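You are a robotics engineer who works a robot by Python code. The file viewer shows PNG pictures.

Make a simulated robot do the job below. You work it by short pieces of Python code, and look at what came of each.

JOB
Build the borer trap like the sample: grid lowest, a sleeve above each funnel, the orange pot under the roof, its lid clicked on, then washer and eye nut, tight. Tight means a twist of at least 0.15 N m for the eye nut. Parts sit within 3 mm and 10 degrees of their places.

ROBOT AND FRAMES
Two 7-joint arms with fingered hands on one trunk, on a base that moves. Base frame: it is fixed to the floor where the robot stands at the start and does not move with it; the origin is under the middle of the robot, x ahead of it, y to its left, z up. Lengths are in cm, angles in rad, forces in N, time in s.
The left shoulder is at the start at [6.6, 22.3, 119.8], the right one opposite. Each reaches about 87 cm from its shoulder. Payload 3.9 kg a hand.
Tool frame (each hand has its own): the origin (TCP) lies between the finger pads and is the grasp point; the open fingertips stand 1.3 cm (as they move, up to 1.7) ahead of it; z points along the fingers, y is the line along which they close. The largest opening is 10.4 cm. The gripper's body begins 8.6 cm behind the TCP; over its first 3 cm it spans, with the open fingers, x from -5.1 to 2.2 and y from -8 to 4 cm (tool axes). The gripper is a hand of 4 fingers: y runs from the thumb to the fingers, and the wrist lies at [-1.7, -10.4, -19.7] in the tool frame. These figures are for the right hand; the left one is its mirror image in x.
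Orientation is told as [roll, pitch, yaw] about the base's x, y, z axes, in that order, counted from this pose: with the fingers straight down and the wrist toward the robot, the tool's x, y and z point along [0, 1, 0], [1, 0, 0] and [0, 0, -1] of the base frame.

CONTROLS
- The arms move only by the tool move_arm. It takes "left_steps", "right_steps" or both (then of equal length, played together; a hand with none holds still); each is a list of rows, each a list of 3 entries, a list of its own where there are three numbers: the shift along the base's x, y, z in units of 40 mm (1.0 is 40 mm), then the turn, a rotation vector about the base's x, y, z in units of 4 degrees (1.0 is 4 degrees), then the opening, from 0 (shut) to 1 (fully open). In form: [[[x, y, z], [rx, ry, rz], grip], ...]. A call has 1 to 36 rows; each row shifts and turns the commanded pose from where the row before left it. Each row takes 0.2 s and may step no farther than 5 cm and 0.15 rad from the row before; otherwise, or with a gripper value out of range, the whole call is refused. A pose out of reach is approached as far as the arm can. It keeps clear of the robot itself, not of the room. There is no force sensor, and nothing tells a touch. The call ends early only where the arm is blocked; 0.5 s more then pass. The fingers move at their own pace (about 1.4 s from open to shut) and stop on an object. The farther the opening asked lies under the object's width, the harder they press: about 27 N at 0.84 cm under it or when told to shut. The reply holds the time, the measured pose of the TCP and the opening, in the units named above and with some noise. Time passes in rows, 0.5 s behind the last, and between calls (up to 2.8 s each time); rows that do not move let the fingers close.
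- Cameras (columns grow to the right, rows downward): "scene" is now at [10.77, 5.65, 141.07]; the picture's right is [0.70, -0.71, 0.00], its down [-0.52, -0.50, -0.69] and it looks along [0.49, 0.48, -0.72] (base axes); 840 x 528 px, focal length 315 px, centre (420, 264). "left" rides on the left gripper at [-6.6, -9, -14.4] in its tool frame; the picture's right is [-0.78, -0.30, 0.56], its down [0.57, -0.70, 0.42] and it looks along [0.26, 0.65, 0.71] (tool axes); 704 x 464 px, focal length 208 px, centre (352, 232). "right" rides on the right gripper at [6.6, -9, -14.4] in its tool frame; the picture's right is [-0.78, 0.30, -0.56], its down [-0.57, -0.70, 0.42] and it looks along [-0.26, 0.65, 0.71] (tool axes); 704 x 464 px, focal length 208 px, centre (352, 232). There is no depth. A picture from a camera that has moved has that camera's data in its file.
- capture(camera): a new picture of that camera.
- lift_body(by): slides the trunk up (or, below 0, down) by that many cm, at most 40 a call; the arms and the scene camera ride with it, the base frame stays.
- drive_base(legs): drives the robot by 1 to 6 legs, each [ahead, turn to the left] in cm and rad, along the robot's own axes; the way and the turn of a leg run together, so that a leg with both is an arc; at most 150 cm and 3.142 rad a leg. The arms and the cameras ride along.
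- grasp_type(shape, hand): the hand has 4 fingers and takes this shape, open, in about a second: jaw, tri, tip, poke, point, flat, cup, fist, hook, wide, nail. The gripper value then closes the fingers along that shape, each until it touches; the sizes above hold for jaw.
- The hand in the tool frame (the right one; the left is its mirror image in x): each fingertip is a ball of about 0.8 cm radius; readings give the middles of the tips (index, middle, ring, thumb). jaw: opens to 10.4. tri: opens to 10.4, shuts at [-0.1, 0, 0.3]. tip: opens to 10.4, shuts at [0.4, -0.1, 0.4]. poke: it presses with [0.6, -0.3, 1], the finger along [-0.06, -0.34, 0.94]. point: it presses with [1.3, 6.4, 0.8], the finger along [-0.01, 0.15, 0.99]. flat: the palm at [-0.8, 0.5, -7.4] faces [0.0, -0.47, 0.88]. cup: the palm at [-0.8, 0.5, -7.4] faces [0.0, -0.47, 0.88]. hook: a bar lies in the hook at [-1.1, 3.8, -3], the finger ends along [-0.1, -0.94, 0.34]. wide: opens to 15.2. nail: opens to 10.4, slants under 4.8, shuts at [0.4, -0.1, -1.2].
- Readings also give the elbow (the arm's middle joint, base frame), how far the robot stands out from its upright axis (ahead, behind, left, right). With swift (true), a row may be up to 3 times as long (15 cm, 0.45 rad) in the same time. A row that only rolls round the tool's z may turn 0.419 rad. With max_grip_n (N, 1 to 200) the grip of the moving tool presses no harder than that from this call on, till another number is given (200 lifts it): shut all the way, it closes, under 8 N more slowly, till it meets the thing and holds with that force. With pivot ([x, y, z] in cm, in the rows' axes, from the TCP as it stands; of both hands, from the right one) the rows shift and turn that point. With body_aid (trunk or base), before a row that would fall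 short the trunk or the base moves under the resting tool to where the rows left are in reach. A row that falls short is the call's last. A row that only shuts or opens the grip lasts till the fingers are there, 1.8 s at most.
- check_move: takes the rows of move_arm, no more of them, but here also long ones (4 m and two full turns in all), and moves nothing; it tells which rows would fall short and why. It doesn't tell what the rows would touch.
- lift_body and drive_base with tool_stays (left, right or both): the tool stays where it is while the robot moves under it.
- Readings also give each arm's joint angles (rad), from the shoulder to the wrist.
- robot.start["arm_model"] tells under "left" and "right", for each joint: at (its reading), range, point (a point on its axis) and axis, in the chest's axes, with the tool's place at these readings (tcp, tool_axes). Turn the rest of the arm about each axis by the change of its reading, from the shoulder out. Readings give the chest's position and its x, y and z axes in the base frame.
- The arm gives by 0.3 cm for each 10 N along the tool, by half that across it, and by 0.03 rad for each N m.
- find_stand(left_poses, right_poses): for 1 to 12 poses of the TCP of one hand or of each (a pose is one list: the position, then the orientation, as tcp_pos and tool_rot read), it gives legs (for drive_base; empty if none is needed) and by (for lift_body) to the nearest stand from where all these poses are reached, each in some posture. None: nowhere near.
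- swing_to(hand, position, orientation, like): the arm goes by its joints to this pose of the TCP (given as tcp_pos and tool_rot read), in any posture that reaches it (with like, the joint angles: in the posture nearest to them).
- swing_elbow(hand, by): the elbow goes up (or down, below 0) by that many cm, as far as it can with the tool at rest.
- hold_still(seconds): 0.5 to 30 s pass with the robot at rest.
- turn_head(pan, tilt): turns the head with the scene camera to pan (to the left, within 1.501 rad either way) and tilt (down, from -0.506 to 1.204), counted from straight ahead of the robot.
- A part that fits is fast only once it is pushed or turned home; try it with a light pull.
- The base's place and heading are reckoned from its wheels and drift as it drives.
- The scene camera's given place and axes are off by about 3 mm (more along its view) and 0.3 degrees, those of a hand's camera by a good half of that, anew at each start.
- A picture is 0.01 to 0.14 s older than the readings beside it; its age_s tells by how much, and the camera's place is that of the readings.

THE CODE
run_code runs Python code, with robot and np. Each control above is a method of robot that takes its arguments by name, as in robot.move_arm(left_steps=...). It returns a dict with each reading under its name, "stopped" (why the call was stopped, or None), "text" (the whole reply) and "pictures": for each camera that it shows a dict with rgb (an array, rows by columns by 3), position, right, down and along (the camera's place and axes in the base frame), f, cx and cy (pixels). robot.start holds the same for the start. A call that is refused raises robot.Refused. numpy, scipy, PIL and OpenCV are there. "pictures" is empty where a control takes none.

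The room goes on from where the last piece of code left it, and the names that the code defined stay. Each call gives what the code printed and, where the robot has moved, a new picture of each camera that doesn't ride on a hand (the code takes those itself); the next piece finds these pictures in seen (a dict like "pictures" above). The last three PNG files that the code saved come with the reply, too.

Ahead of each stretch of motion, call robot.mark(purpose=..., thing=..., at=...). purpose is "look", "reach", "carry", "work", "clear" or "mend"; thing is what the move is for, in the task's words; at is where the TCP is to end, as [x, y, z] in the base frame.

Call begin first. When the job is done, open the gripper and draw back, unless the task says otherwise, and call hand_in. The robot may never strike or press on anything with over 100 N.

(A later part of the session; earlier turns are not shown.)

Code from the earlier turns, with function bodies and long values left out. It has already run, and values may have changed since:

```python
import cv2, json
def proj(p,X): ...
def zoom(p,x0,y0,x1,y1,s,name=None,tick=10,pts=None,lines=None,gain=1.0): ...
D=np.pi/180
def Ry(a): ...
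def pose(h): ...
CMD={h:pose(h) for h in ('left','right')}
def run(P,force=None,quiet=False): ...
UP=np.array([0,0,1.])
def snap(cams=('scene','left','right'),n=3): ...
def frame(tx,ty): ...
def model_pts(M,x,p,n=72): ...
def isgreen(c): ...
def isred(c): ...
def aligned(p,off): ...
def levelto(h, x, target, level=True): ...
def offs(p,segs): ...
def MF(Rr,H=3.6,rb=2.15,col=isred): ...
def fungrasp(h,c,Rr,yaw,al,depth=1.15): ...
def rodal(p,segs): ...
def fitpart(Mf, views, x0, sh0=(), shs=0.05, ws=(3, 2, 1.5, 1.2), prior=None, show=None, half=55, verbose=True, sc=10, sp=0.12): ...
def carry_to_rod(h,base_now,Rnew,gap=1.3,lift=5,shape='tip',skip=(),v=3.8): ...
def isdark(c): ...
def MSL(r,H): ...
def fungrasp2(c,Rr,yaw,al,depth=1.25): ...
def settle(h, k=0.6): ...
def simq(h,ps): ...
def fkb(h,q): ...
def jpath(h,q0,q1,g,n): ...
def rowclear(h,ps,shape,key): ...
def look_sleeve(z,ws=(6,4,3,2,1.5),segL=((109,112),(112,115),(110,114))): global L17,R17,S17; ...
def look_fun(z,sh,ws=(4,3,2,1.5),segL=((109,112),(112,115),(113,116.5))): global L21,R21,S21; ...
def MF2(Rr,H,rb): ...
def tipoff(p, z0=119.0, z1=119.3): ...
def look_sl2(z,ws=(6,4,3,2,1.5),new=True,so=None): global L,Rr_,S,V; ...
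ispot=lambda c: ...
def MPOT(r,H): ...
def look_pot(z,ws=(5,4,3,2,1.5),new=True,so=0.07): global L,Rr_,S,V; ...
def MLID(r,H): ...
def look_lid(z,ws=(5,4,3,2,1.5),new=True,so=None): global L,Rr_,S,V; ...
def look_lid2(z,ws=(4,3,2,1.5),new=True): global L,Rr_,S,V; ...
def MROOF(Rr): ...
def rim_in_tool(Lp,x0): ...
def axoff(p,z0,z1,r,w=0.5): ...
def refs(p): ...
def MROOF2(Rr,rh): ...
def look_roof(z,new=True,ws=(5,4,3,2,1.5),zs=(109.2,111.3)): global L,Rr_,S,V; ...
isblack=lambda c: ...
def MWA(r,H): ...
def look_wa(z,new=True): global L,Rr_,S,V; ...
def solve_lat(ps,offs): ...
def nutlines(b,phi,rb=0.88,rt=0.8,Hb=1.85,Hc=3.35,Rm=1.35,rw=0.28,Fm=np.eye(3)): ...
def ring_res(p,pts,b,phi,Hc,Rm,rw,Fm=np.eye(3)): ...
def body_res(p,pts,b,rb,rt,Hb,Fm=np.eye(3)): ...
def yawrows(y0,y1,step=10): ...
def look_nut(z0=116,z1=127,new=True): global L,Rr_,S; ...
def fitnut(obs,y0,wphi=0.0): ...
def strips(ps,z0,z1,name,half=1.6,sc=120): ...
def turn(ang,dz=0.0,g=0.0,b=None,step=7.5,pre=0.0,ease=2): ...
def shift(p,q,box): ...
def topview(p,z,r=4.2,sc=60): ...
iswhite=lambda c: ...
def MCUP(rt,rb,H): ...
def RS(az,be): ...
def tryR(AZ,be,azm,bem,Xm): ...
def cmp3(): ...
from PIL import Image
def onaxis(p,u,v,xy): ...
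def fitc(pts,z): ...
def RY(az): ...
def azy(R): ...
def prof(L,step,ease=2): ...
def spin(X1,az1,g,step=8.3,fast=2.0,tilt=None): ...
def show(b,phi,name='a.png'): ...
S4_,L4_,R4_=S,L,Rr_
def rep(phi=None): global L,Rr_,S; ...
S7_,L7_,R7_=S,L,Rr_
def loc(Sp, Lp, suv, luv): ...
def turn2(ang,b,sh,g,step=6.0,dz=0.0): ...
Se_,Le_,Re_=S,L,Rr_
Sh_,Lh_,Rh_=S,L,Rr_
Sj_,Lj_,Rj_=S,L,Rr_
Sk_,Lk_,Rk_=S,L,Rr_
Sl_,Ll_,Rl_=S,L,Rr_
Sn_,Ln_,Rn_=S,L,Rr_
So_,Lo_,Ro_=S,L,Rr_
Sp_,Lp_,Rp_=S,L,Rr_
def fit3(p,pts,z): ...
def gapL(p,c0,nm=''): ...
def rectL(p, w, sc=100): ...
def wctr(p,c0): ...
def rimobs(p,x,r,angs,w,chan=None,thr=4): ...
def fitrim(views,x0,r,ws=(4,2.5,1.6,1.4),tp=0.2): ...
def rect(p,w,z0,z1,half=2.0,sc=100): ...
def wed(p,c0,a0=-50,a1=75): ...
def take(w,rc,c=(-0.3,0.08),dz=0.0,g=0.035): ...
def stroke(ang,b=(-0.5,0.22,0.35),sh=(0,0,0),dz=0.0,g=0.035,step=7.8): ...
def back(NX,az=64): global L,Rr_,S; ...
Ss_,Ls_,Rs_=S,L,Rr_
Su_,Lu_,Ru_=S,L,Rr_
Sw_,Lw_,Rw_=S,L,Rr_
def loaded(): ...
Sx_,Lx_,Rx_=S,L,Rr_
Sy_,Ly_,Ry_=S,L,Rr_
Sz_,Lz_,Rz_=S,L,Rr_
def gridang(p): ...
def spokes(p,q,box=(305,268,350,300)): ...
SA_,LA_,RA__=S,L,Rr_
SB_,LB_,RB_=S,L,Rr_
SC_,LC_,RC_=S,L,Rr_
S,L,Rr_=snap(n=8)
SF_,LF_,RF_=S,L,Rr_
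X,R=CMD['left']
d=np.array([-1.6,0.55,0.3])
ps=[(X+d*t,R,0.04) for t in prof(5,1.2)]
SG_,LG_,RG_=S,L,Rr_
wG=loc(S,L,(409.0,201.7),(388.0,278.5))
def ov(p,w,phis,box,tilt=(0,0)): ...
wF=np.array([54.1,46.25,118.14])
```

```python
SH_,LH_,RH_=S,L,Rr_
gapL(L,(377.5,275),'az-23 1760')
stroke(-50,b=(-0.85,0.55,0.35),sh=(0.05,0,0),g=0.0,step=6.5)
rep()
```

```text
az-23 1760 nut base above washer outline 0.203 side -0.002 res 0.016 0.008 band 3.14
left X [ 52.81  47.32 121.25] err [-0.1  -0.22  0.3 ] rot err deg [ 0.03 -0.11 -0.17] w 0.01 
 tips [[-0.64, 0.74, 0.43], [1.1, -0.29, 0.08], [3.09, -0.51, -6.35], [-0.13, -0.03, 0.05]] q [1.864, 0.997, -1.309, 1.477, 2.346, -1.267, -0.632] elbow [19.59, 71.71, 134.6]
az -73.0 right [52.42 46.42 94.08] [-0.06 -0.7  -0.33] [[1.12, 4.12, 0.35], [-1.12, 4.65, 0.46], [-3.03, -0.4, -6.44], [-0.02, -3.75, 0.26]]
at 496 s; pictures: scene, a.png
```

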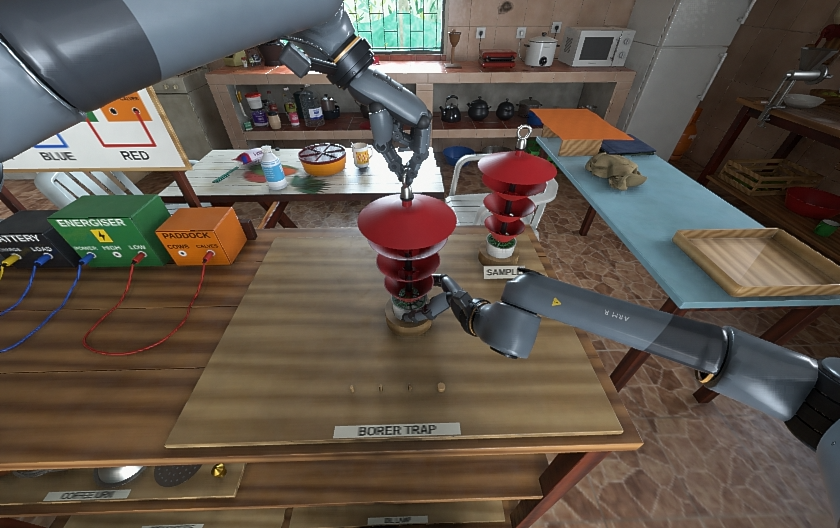

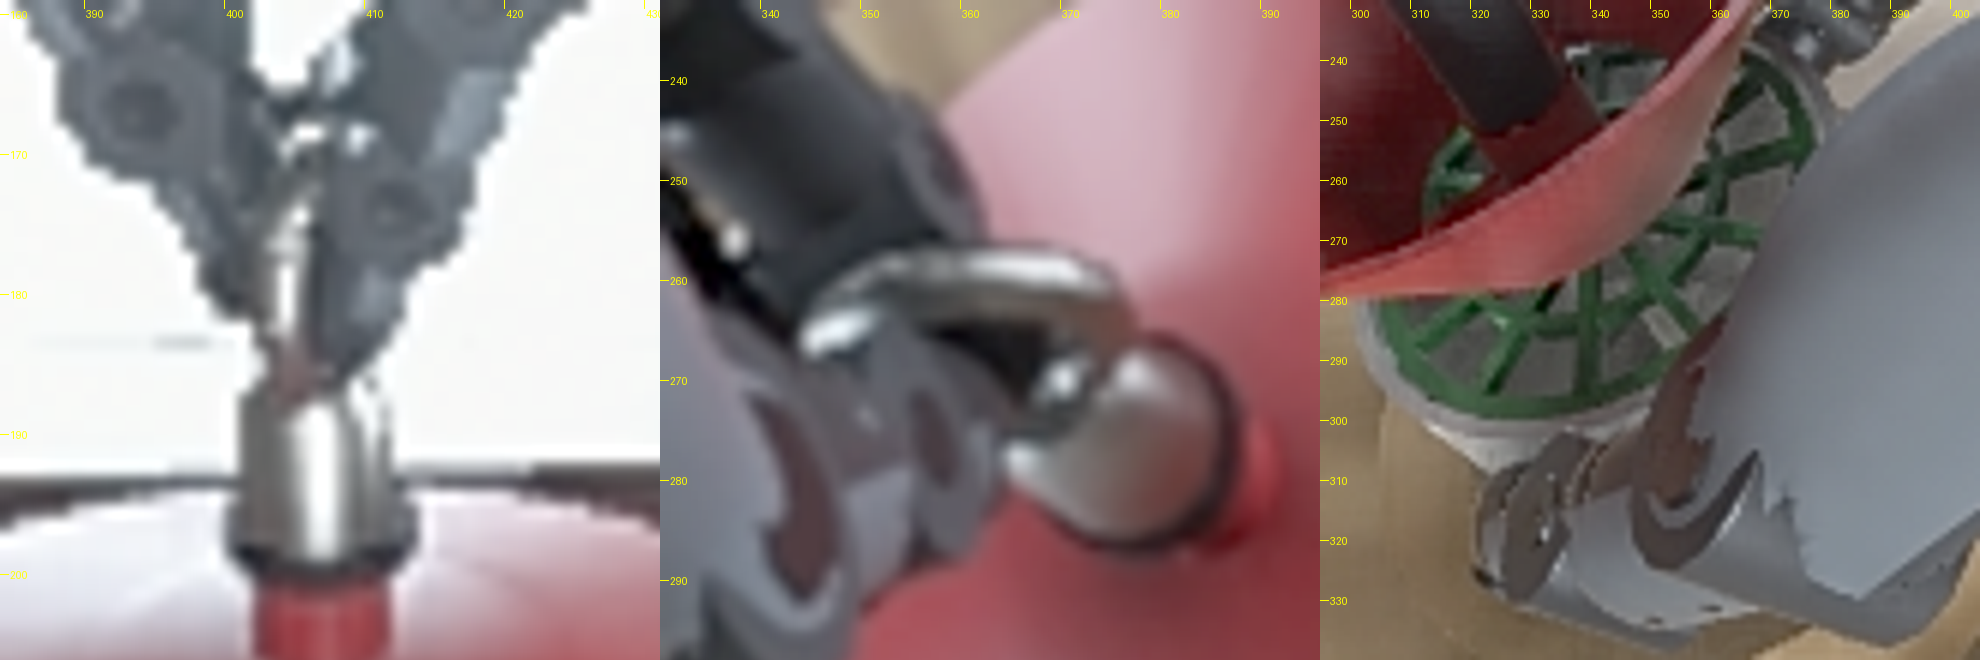

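```python
SI_,LI_,RI_=S,L,Rr_
stroke(-49,b=(-0.85,0.55,0.35),sh=(0.05,0,0),g=0.0,step=6.5)
rep()
gapL(L,(377.5,275.5),'az-122 1860')
```

```text
left X [ 53.28  46.77 121.3 ] err [-0.04 -0.01  0.35] rot err deg [ 0.25  0.18 -0.38] w 0.01 
 tips [[-0.64, 0.74, 0.43], [1.14, -0.29, 0.12], [3.09, -0.51, -6.35], [-0.13, -0.03, 0.05]] q [1.841, 0.562, -1.143, 0.84, 2.388, -1.929, -1.436] elbow [27.3, 62.29, 132.23]
az -122.0 right [52.42 46.43 94.08] [-0.07 -0.58 -0.21] [[1.12, 4.12, 0.35], [-1.12, 4.65, 0.46], [-3.03, -0.4, -6.44], [-0.02, -3.75, 0.26]]
az-122 1860 nut base above washer outline 0.208 side -0.052 res 0.011 0.008 band 2.89
at 498 s; pictures: scene, a.png
```

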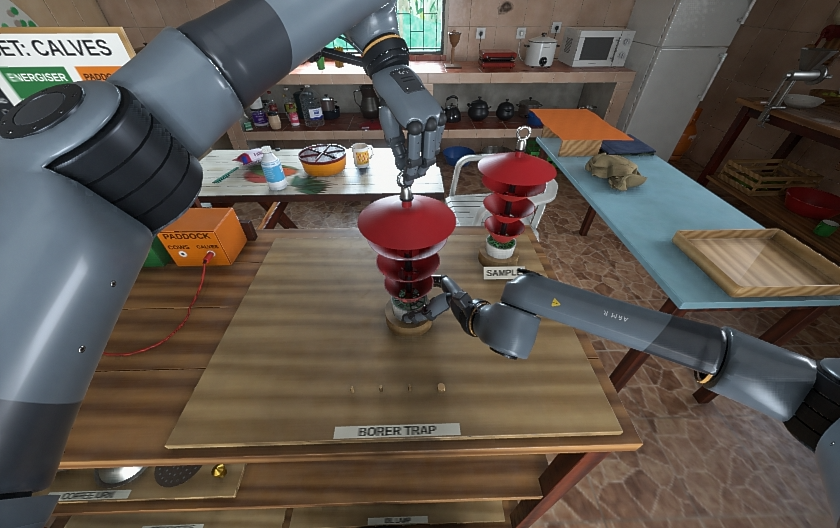

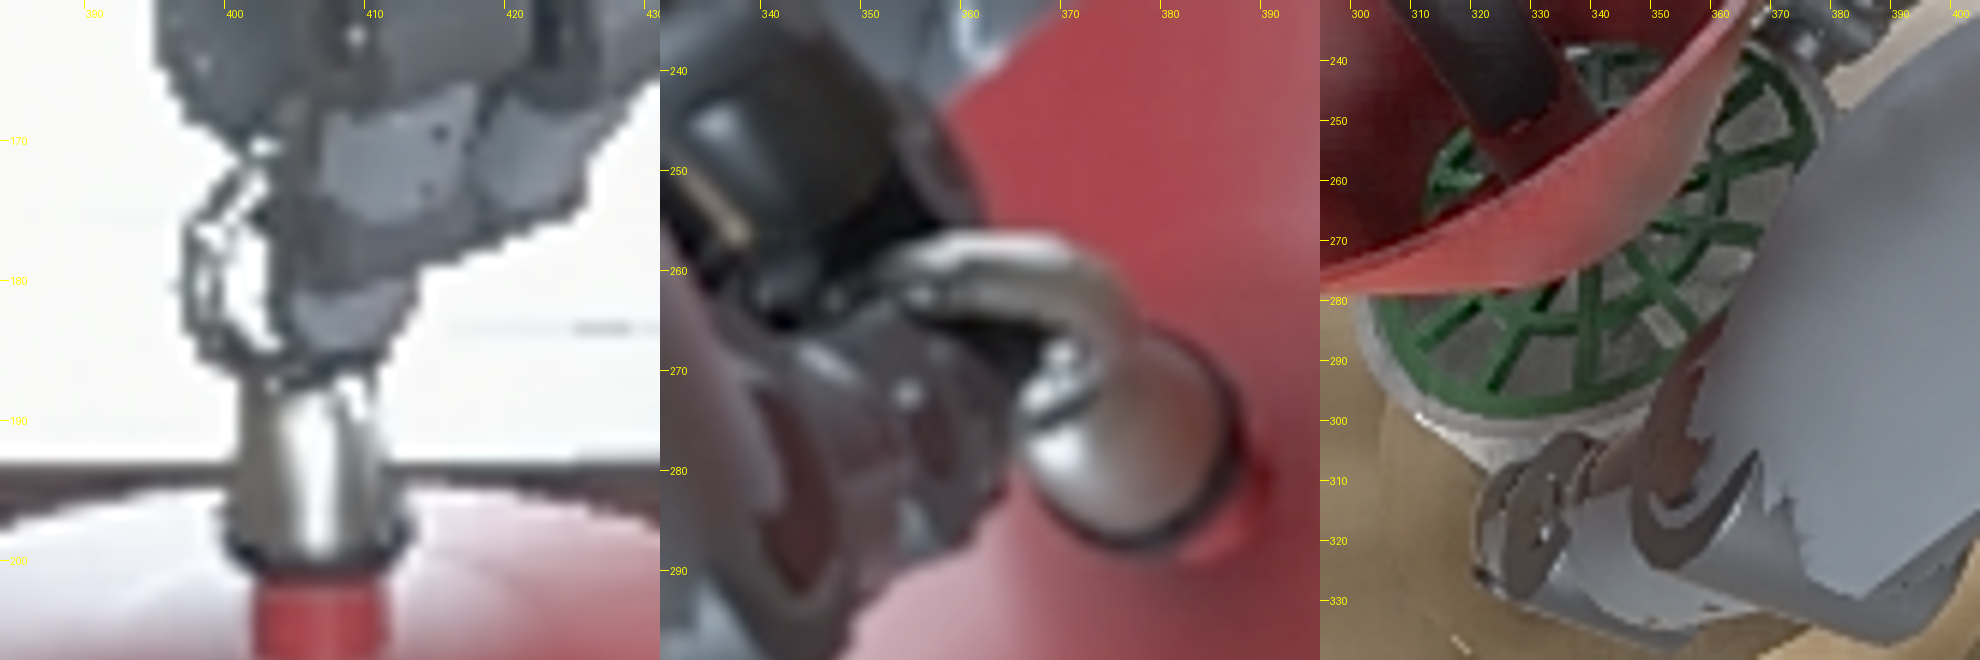

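```python
SJ_,LJ_,RJ_=S,L,Rr_
def gtop(p,ref,sc=40,h=4.0):
    s=np.arange(-h,h,1/sc);X=np.array([52.36,46.8,95.25])+s[None,:,None]*np.array([1,0,0])-s[:,None,None]*np.array([0,1,0])
    uv=proj(ref,X);img=p['rgbf'].astype(np.float32)
    return cv2.remap(img,(uv[...,0]-.5).astype(np.float32),(uv[...,1]-.5).astype(np.float32),cv2.INTER_CUBIC)
def gfeat(a):
    g=(a[...,1]-(a[...,0]+a[...,2])/2)/(a.mean(-1)+10);return cv2.GaussianBlur(np.clip(g,0,0.35).astype(np.float32),(0,0),1.5)
A0=gtop(Rx_,Rx_);red=(A0[...,0]>A0[...,1]*1.35)
yy,xx=np.mgrid[:320,:320];rr=np.hypot(xx-160,yy-160)/40
mask=((rr<3.6)&~cv2.dilate(red.astype(np.uint8),np.ones((25,25),np.uint8)).astype(bool)).astype(np.uint8)
def gtw(p):
    W=np.eye(2,3,dtype=np.float32)
    a=gfeat(A0);b=gfeat(gtop(p,Rx_))
    for k in (21,5): cc,W=cv2.findTransformECC(b,a,W,cv2.MOTION_EUCLIDEAN,(3,100,1e-5),mask,k)
    return -np.degrees(np.arctan2(W[1,0],W[0,0])),cc
for nm,p in (('262 free',R4_),('379 free',R7_),('624 free',Re_),('730 free',Rh_),('830',Rj_),('920',Rk_),('920 free',Rl_),('1048',Rn_),('1095',Ro_),('1095 free',Rp_),('1270 free',Rs_),('1345 free',Ru_),('1390',Rw_),('1470',Rx_),('1470 free',Ry_),('1550',Rz_),('1605',RA__),('1650',RB_),('1650 free',RC_),('1690',RG_),('1760',RH_),('1810',RI_),('1860',RJ_)):
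    try: print(nm,'cw twist %.2f cc %.3f'%gtw(p))
    except Exception as e: print(nm,'fail')
Image.fromarray(np.hstack([A0.clip(0,255).astype(np.uint8),gtop(RJ_,Rx_).clip(0,255).astype(np.uint8),(A0*mask[...,None]).clip(0,255).astype(np.uint8)])).resize((1920,640)).save('b.png')
```

```text
262 free cw twist 0.09 cc 0.973
379 free cw twist 0.66 cc 0.979
624 free cw twist 1.28 cc 0.954
730 free cw twist 0.75 cc 0.975
830 cw twist -0.15 cc 0.963
920 cw twist 0.21 cc 0.969
920 free cw twist 0.50 cc 0.979
1048 cw twist 0.40 cc 0.985
1095 cw twist 0.36 cc 0.983
1095 free cw twist 0.90 cc 0.981
1270 free cw twist 0.96 cc 0.981
1345 free cw twist 1.45 cc 0.968
1390 cw twist 0.24 cc 0.975
1470 cw twist -0.00 cc 1.000
1470 free cw twist 0.71 cc 0.978
1550 cw twist 0.53 cc 0.945
1605 cw twist 0.15 cc 0.978
1650 cw twist 0.23 cc 0.983
1650 free cw twist 0.51 cc 0.970
1690 cw twist -0.62 cc 0.972
1760 cw twist -0.44 cc 0.981
1810 cw twist -0.40 cc 0.968
1860 cw twist 0.16 cc 0.976
at 498 s; pictures: b.png
```

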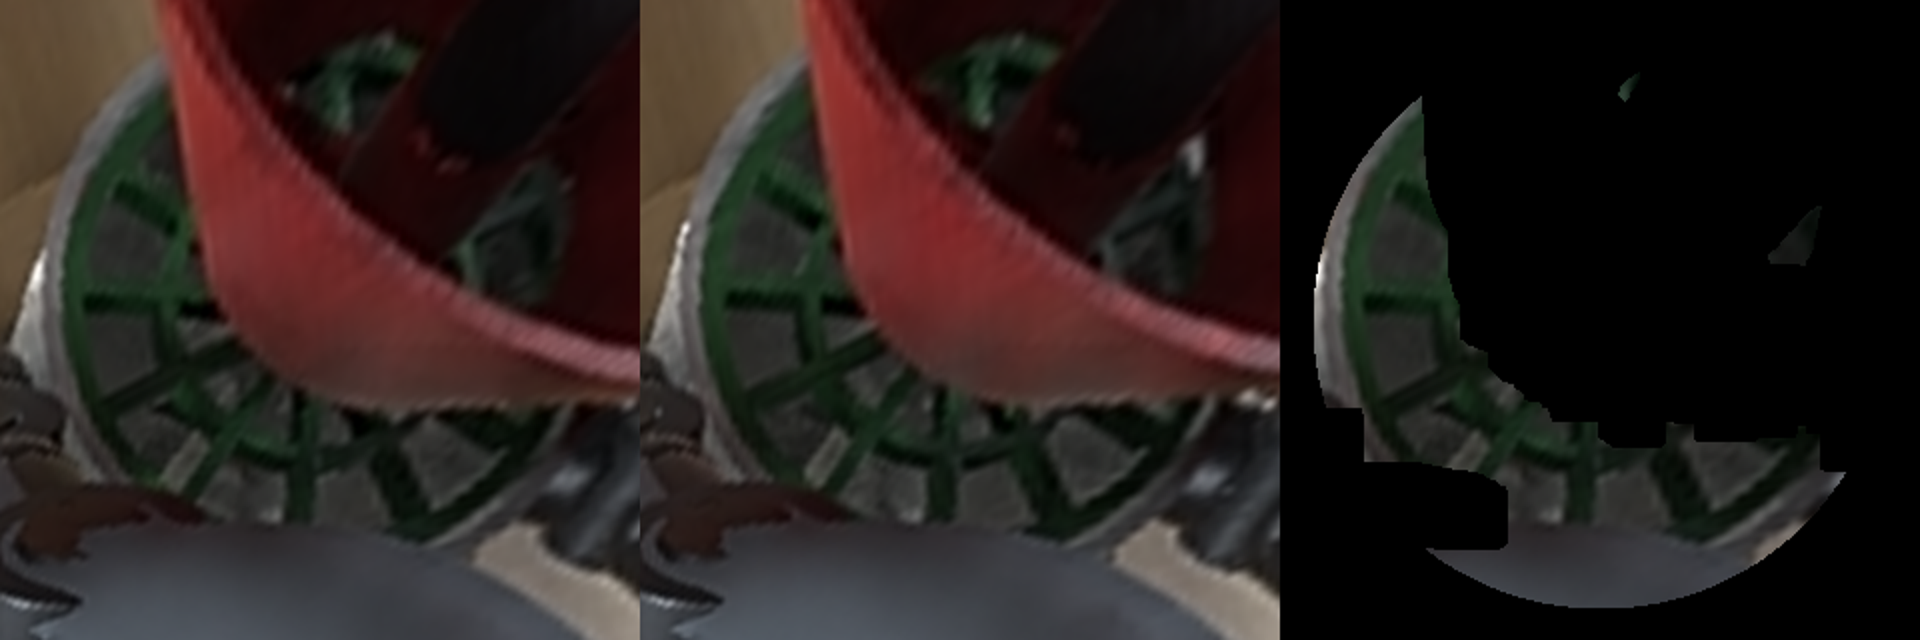

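```python
Rt45=RY(45)
NX=np.array([52.7,46.5,120.95])+0.75*Rt45[:,0]-0.15*Rt45[:,1]
X,R=CMD['left']
robot.mark(purpose='reach',thing='eye nut',at=[float(v) for v in NX])
run({'left':[(X,R,0.5)]+spin(NX,45,0.5,fast=1.0)})
S,L,Rr_=snap(n=8)
show([52.7,46.5,118.1],-47)
```

```text
left X [ 52.09  46.82 121.34] err [ 0.03 -0.1   0.39] rot err deg [-0.16 -0.16 -0.42] w 5.25 
 tips [[-1.04, 3.41, 0.41], [1.08, 3.4, 0.45], [3.02, -0.74, -5.39], [0.06, -3.5, 0.21]] q [2.423, 0.843, -1.888, 1.848, 1.761, -1.393, 1.833] elbow [16.15, 62.84, 145.35]
at 505 s; pictures: scene, a.png
```

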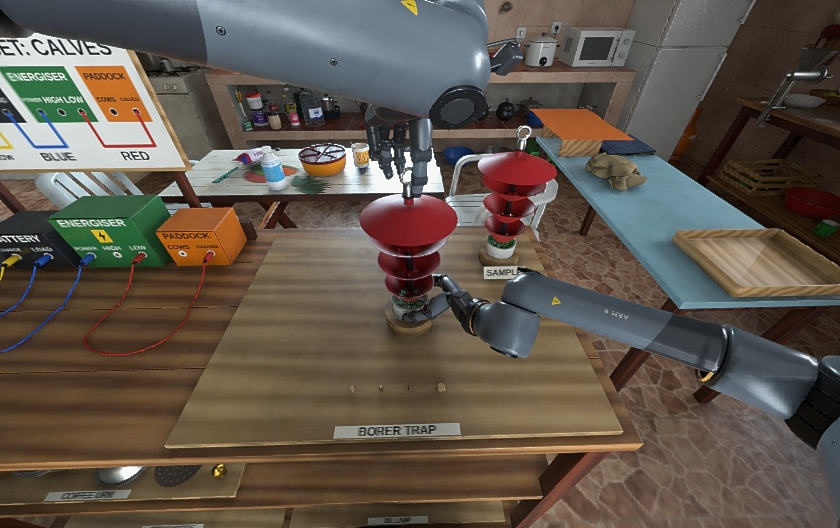

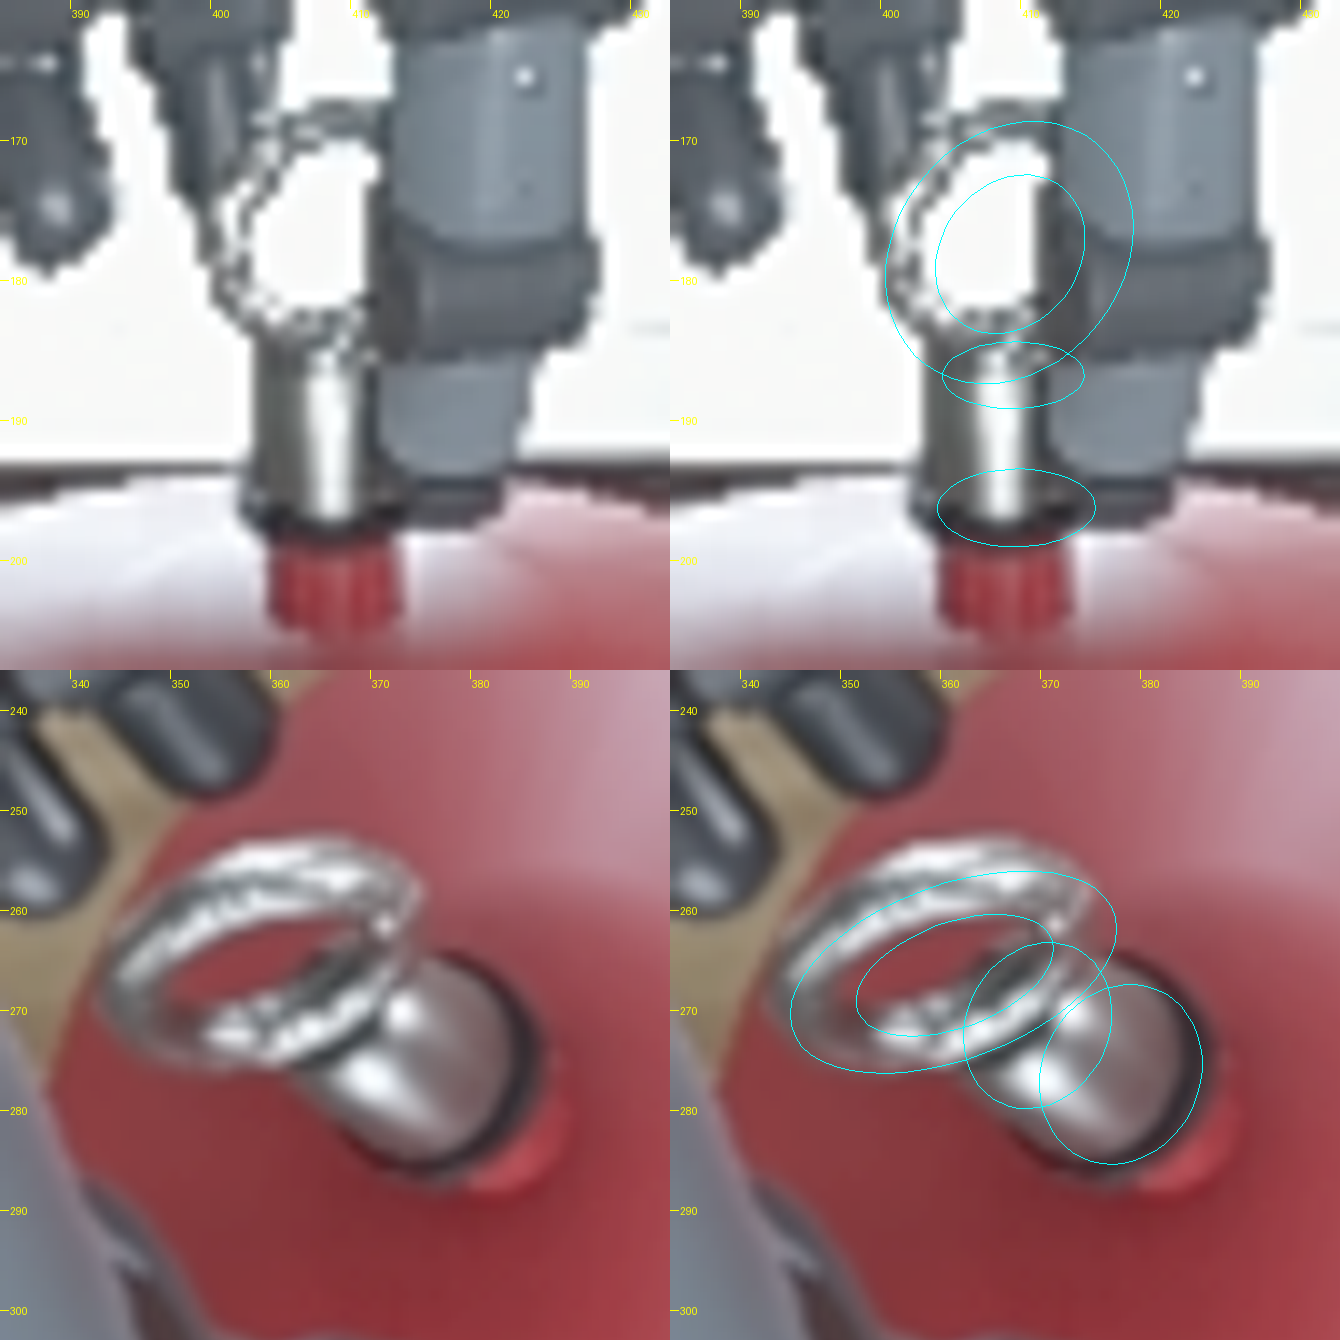

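```python
SK_,LK_,RK_=S,L,Rr_
gapL(L,(375.3,275),'az45 1860')
w=loc(S,L,(408.7,198.3),(385.5,279.8))
X,R=CMD['left'];Xa,Ra__=pose('left')
d=w-(Xa+Ra__@np.array([-0.8,0.3,0]));d[2]=-0.05;print(d)
robot.mark(purpose='reach',thing='eye nut',at=[float(v) for v in X+d])
r=run({'left':[(X+d,R,0.5),(X+d,R,0.0)]},18)
rep()
```

```text
az45 1860 nut base above washer outline 0.290 side -0.007 res 0.023 0.004 band 3.62
washer [ 52.81  46.64 118.23] res [ 0.4  0.3 -0.3 -0.1] in tool [-0.62  0.39  3.11]
[-0.06  0.18 -0.05]
left X [ 52.08  47.02 121.12] err [ 0.07 -0.09  0.22] rot err deg [-0.16 -0.16 -0.42] w 0.04 
 tips [[-0.68, 0.82, 0.4], [1.05, 0.53, 0.22], [2.96, -0.72, -5.46], [-0.03, -0.76, 0.25]] q [2.421, 0.85, -1.89, 1.855, 1.758, -1.391, 1.831] elbow [16.51, 63.46, 145.1]
az 45.0 right [52.38 46.42 94.11] [-0.11 -0.13 -0.1 ] [[1.1, 4.23, 0.51], [-1.12, 4.65, 0.46], [-3.03, -0.4, -6.44], [0.09, -3.62, 0.33]]
at 508 s; pictures: scene, a.png
```

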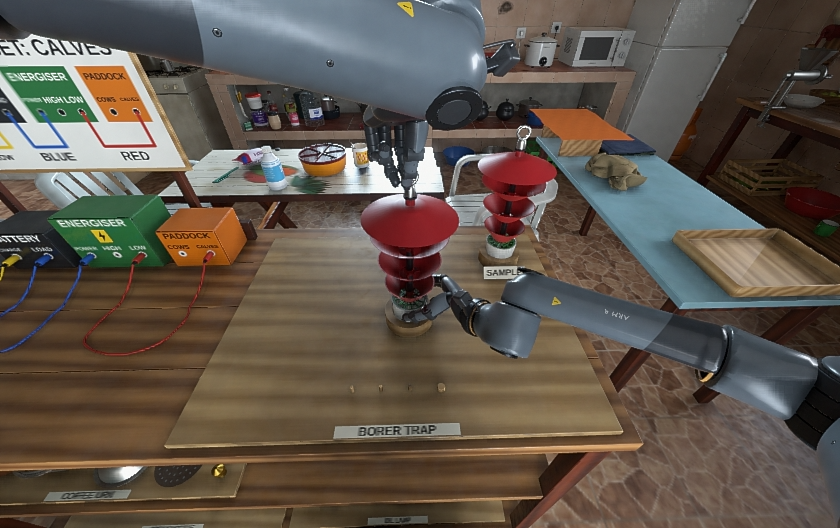

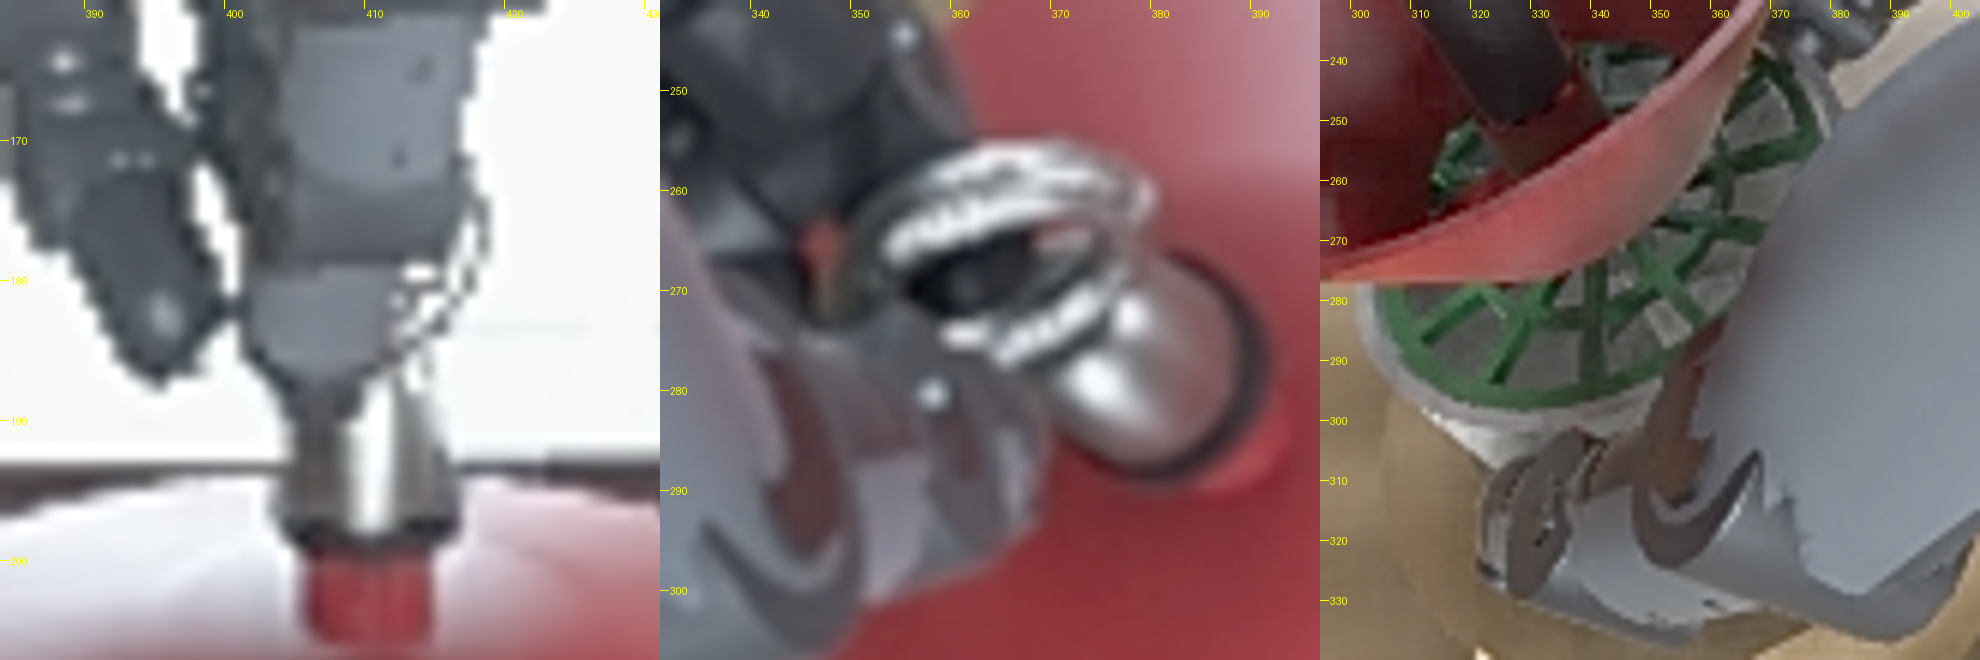

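```python
SL_,LL_,RL_=S,L,Rr_
w=loc(S,L,(410.3,199.6),(390.6,282.0))
stroke(-55,b=(-1.0,0.3,0.35),sh=(-0.3,0.3,0),g=0.0,step=6.5)
rep();print(gtw(Rr_))
```

```text
washer [ 52.86  46.38 118.01] res [ 0.6  0.3 -0.4 -0.1] in tool [-0.99  0.11  3.12]
left X [ 52.45  47.83 121.33] err [-0.06 -0.12  0.43] rot err deg [-0.25  0.22 -0.08] w 0.01 
 tips [[-0.68, 0.55, 0.42], [1.14, -0.12, -0.04], [3.01, -0.48, -6.4], [-0.07, -0.41, 0.2]] q [2.236, 1.147, -1.754, 1.948, 1.77, -0.956, 0.833] elbow [13.63, 71.36, 140.86]
az -10.000000000000002 right [52.36 46.42 94.1 ] [-0.2  -0.42 -0.16] [[1.1, 4.23, 0.51], [-1.14, 4.77, 0.4], [-3.03, -0.4, -6.44], [0.05, -3.76, 0.23]]
(np.float32(1.3089848), 0.9607130517045709)
at 510 s; pictures: scene, a.png
```

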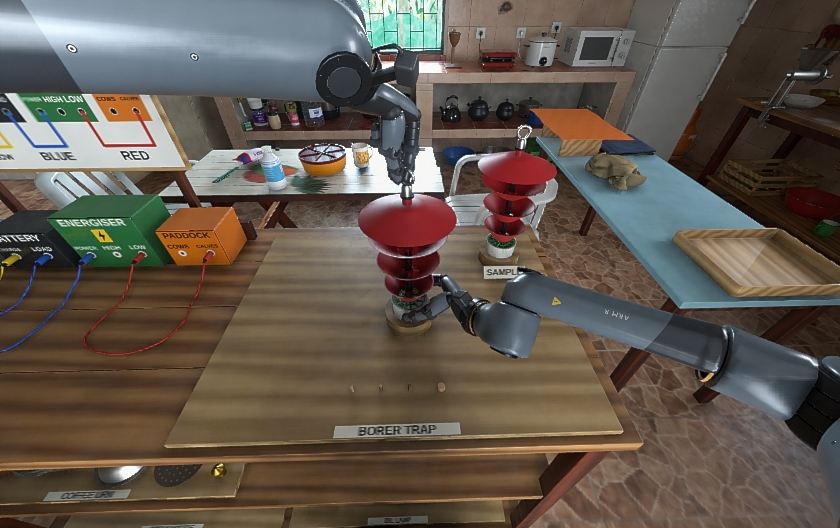

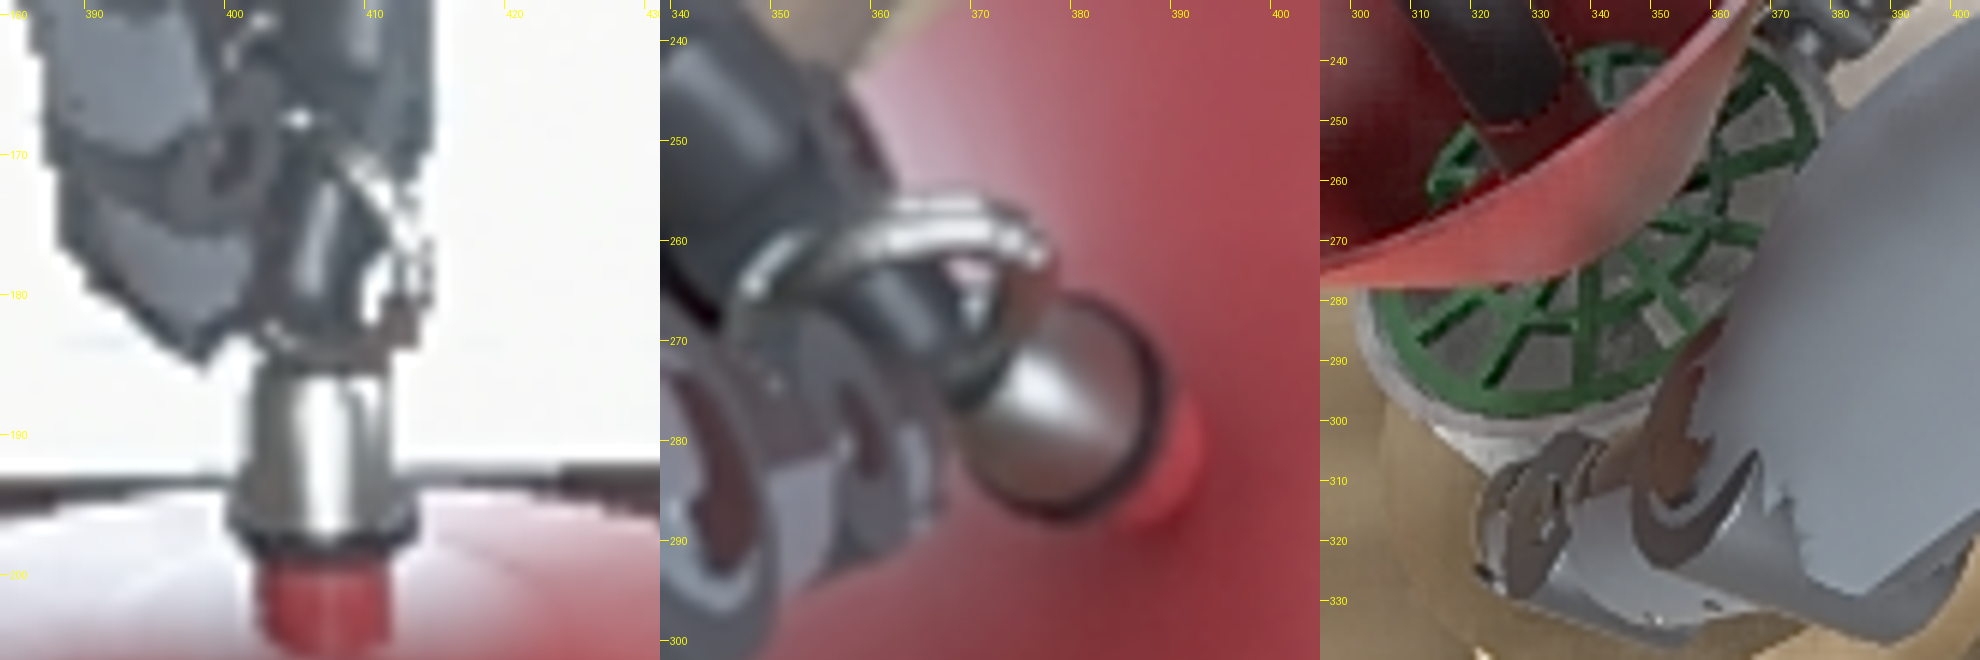

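```python
SM_,LM_,RM_=S,L,Rr_
stroke(-55,b=(-1.0,0.35,0.35),sh=(-0.2,-0.05,0),g=0.0,step=6.5)
rep();print(gtw(Rr_))
```

```text
left X [ 53.17  47.5  121.3 ] err [-0.06 -0.09  0.4 ] rot err deg [ 0.47  0.34 -0.32] w 0.01 
 tips [[-0.77, 0.7, 0.49], [1.06, -0.47, -0.22], [2.99, -0.51, -6.37], [-0.3, 0.46, -0.07]] q [1.92, 1.03, -1.395, 1.534, 2.323, -1.175, -0.501] elbow [19.04, 71.83, 135.88]
az -65.0 right [52.36 46.41 94.1 ] [ 0.02 -0.29 -0.04] [[1.12, 4.21, 0.45], [-1.14, 4.77, 0.4], [-3.03, -0.4, -6.44], [0.05, -3.76, 0.23]]
(np.float32(3.1795926), 0.9424902823076213)
at 513 s; pictures: scene, a.png
```

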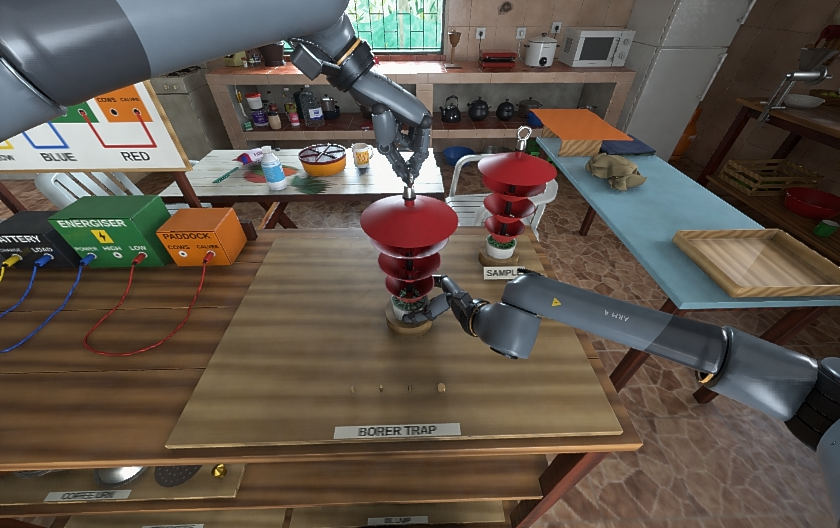

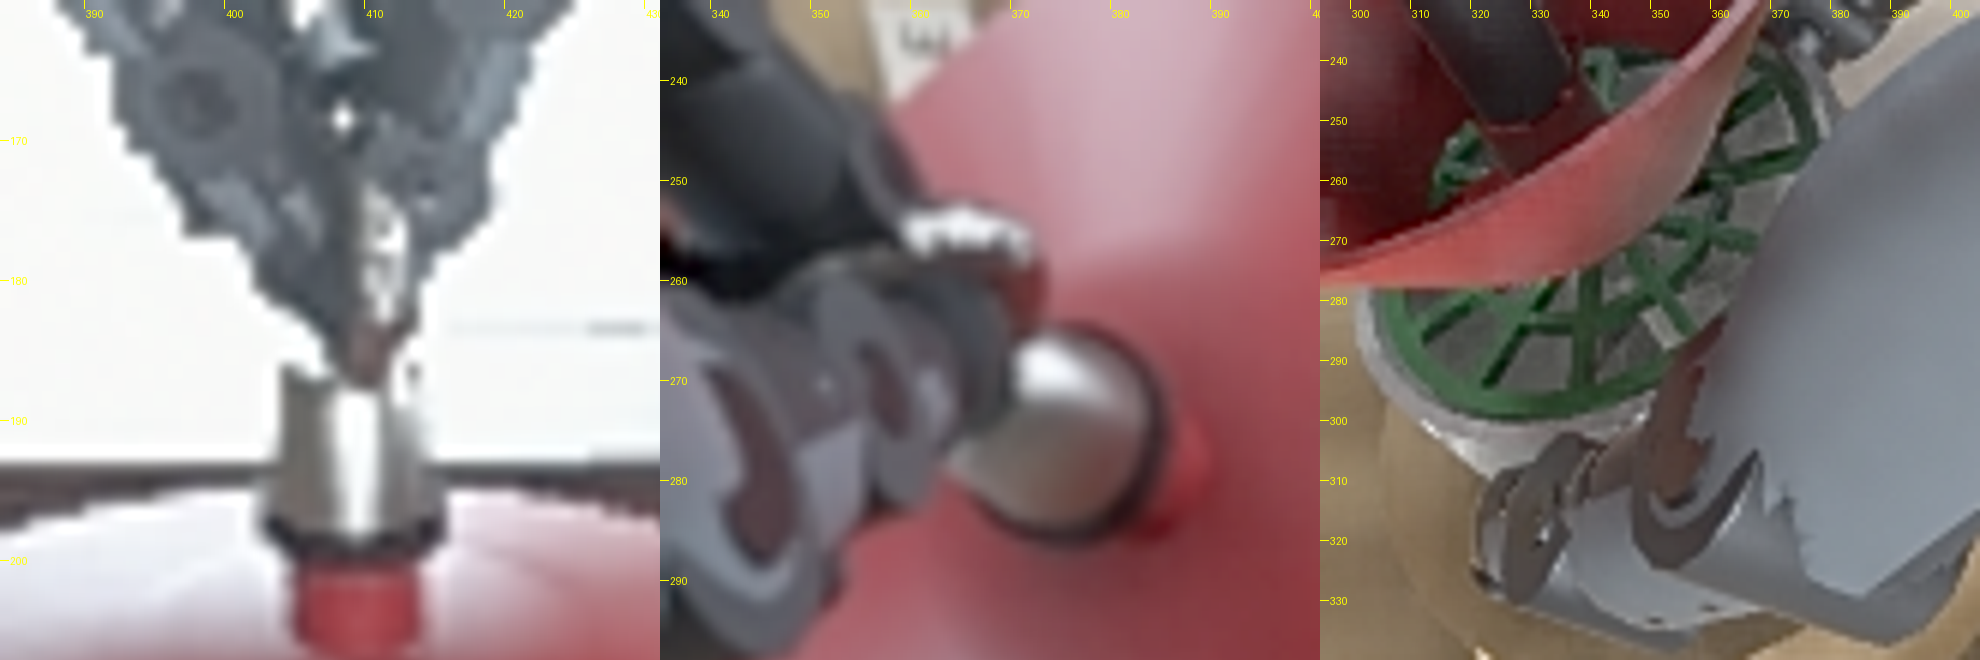

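```python
SN_,LN_,RN_=S,L,Rr_
w=loc(S,L,(409.3,200.2),(384.8,279.0))
stroke(-28,b=(-0.68,0.55,0.35),sh=(-0.1,0.1,0),g=0.0,step=5.5)
rep();print(gtw(Rr_))
```

```text
washer [ 52.76  46.57 118.1 ] res [ 0.3 -0.2  0.1  0.1] in tool [-0.76  0.71  3.19]
left X [ 53.35  47.35 121.18] err [-0.11 -0.07  0.28] rot err deg [-0.06 -0.05  0.12] w 0.01 
 tips [[-0.77, 0.7, 0.49], [1.14, -0.62, -0.28], [2.99, -0.51, -6.37], [-0.28, 0.22, -0.04]] q [1.843, 0.84, -1.26, 1.218, 2.435, -1.513, -0.995] elbow [22.87, 68.65, 133.44]
az -93.0 right [52.39 46.5  94.07] [-0.08 -0.47 -0.16] [[1.09, 4.22, 0.54], [-1.14, 4.77, 0.4], [-3.03, -0.4, -6.44], [0.05, -3.76, 0.23]]
(np.float32(3.2548716), 0.9419881925310306)
at 515 s; pictures: scene, a.png
```

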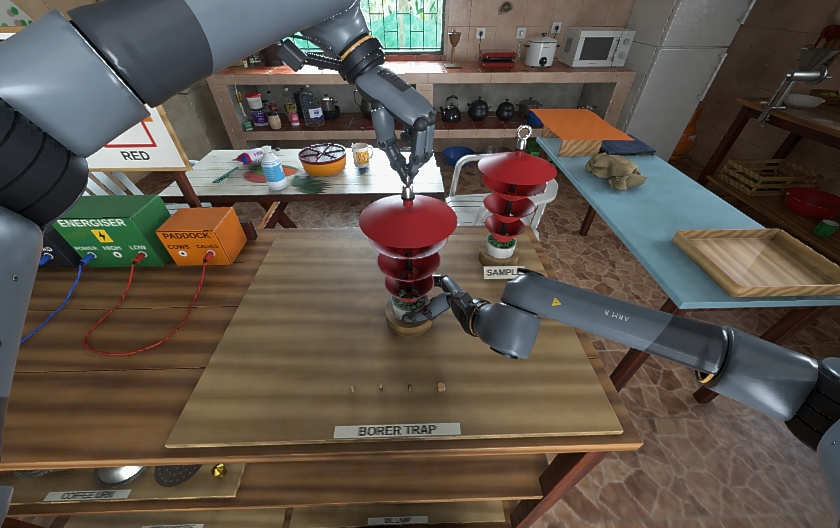

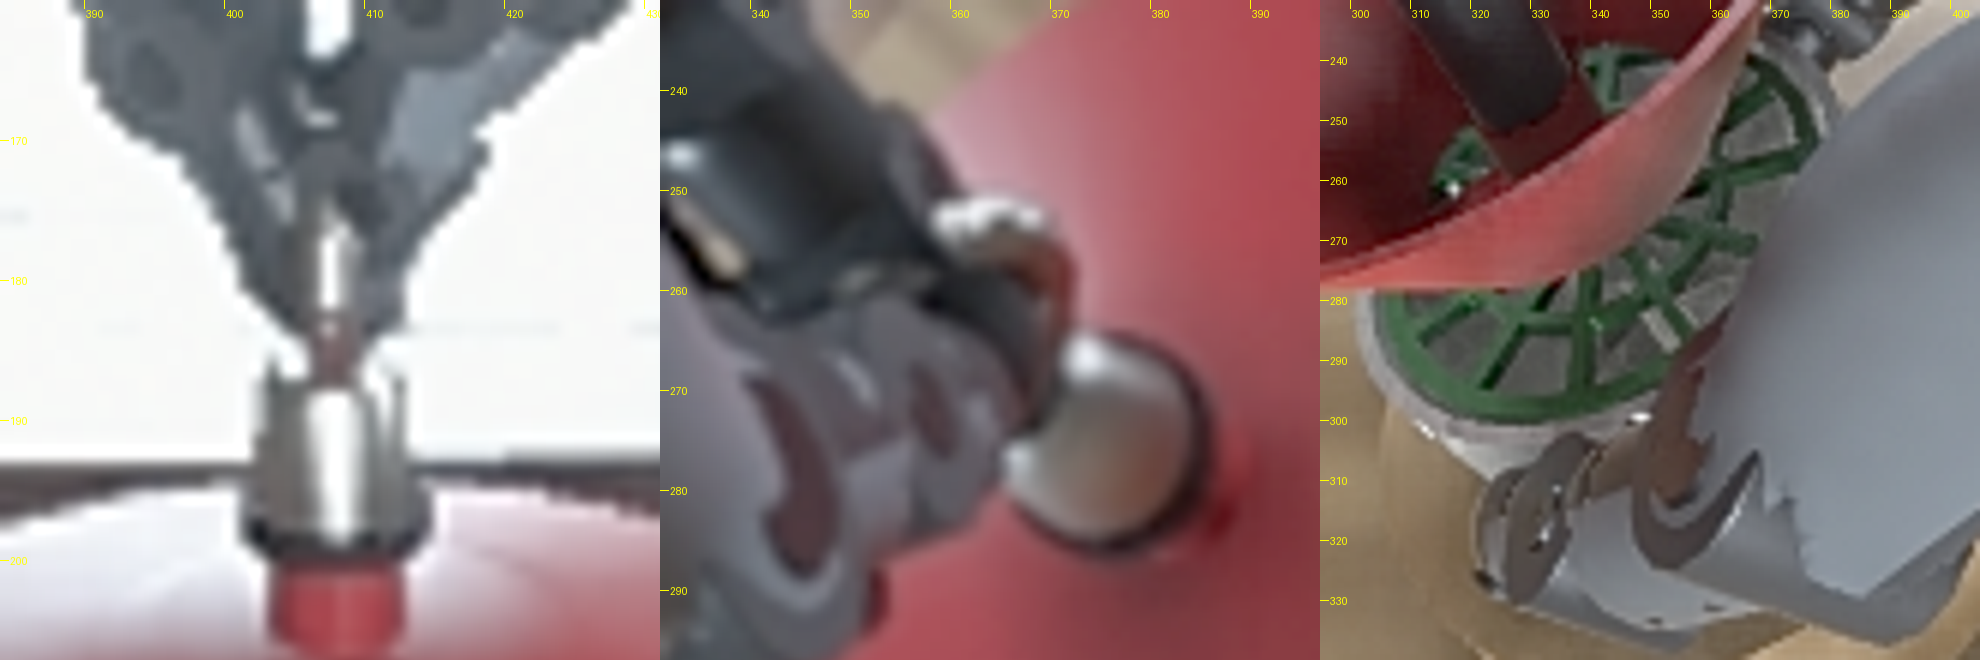

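```python
SO_,LO_,RO_=S,L,Rr_
stroke(-29,b=(-0.75,0.62,0.35),sh=(0,0,0),g=0.0,step=5.5)
rep();print(gtw(Rr_))
```

```text
left X [ 53.42  46.84 121.1 ] err [-0.22 -0.13  0.2 ] rot err deg [0.08 0.02 0.07] w 0.01 
 tips [[-0.77, 0.7, 0.49], [1.14, -0.62, -0.28], [2.99, -0.51, -6.37], [-0.44, 0.27, 0.01]] q [1.845, 0.552, -1.14, 0.815, 2.379, -1.932, -1.442] elbow [27.28, 61.85, 131.92]
az -122.0 right [52.4  46.51 94.07] [-0.08 -0.41 -0.16] [[1.09, 4.22, 0.54], [-1.14, 4.77, 0.4], [-3.03, -0.4, -6.44], [0.05, -3.76, 0.23]]
(np.float32(3.8347578), 0.939968598426335)
at 517 s; pictures: scene, a.png
```

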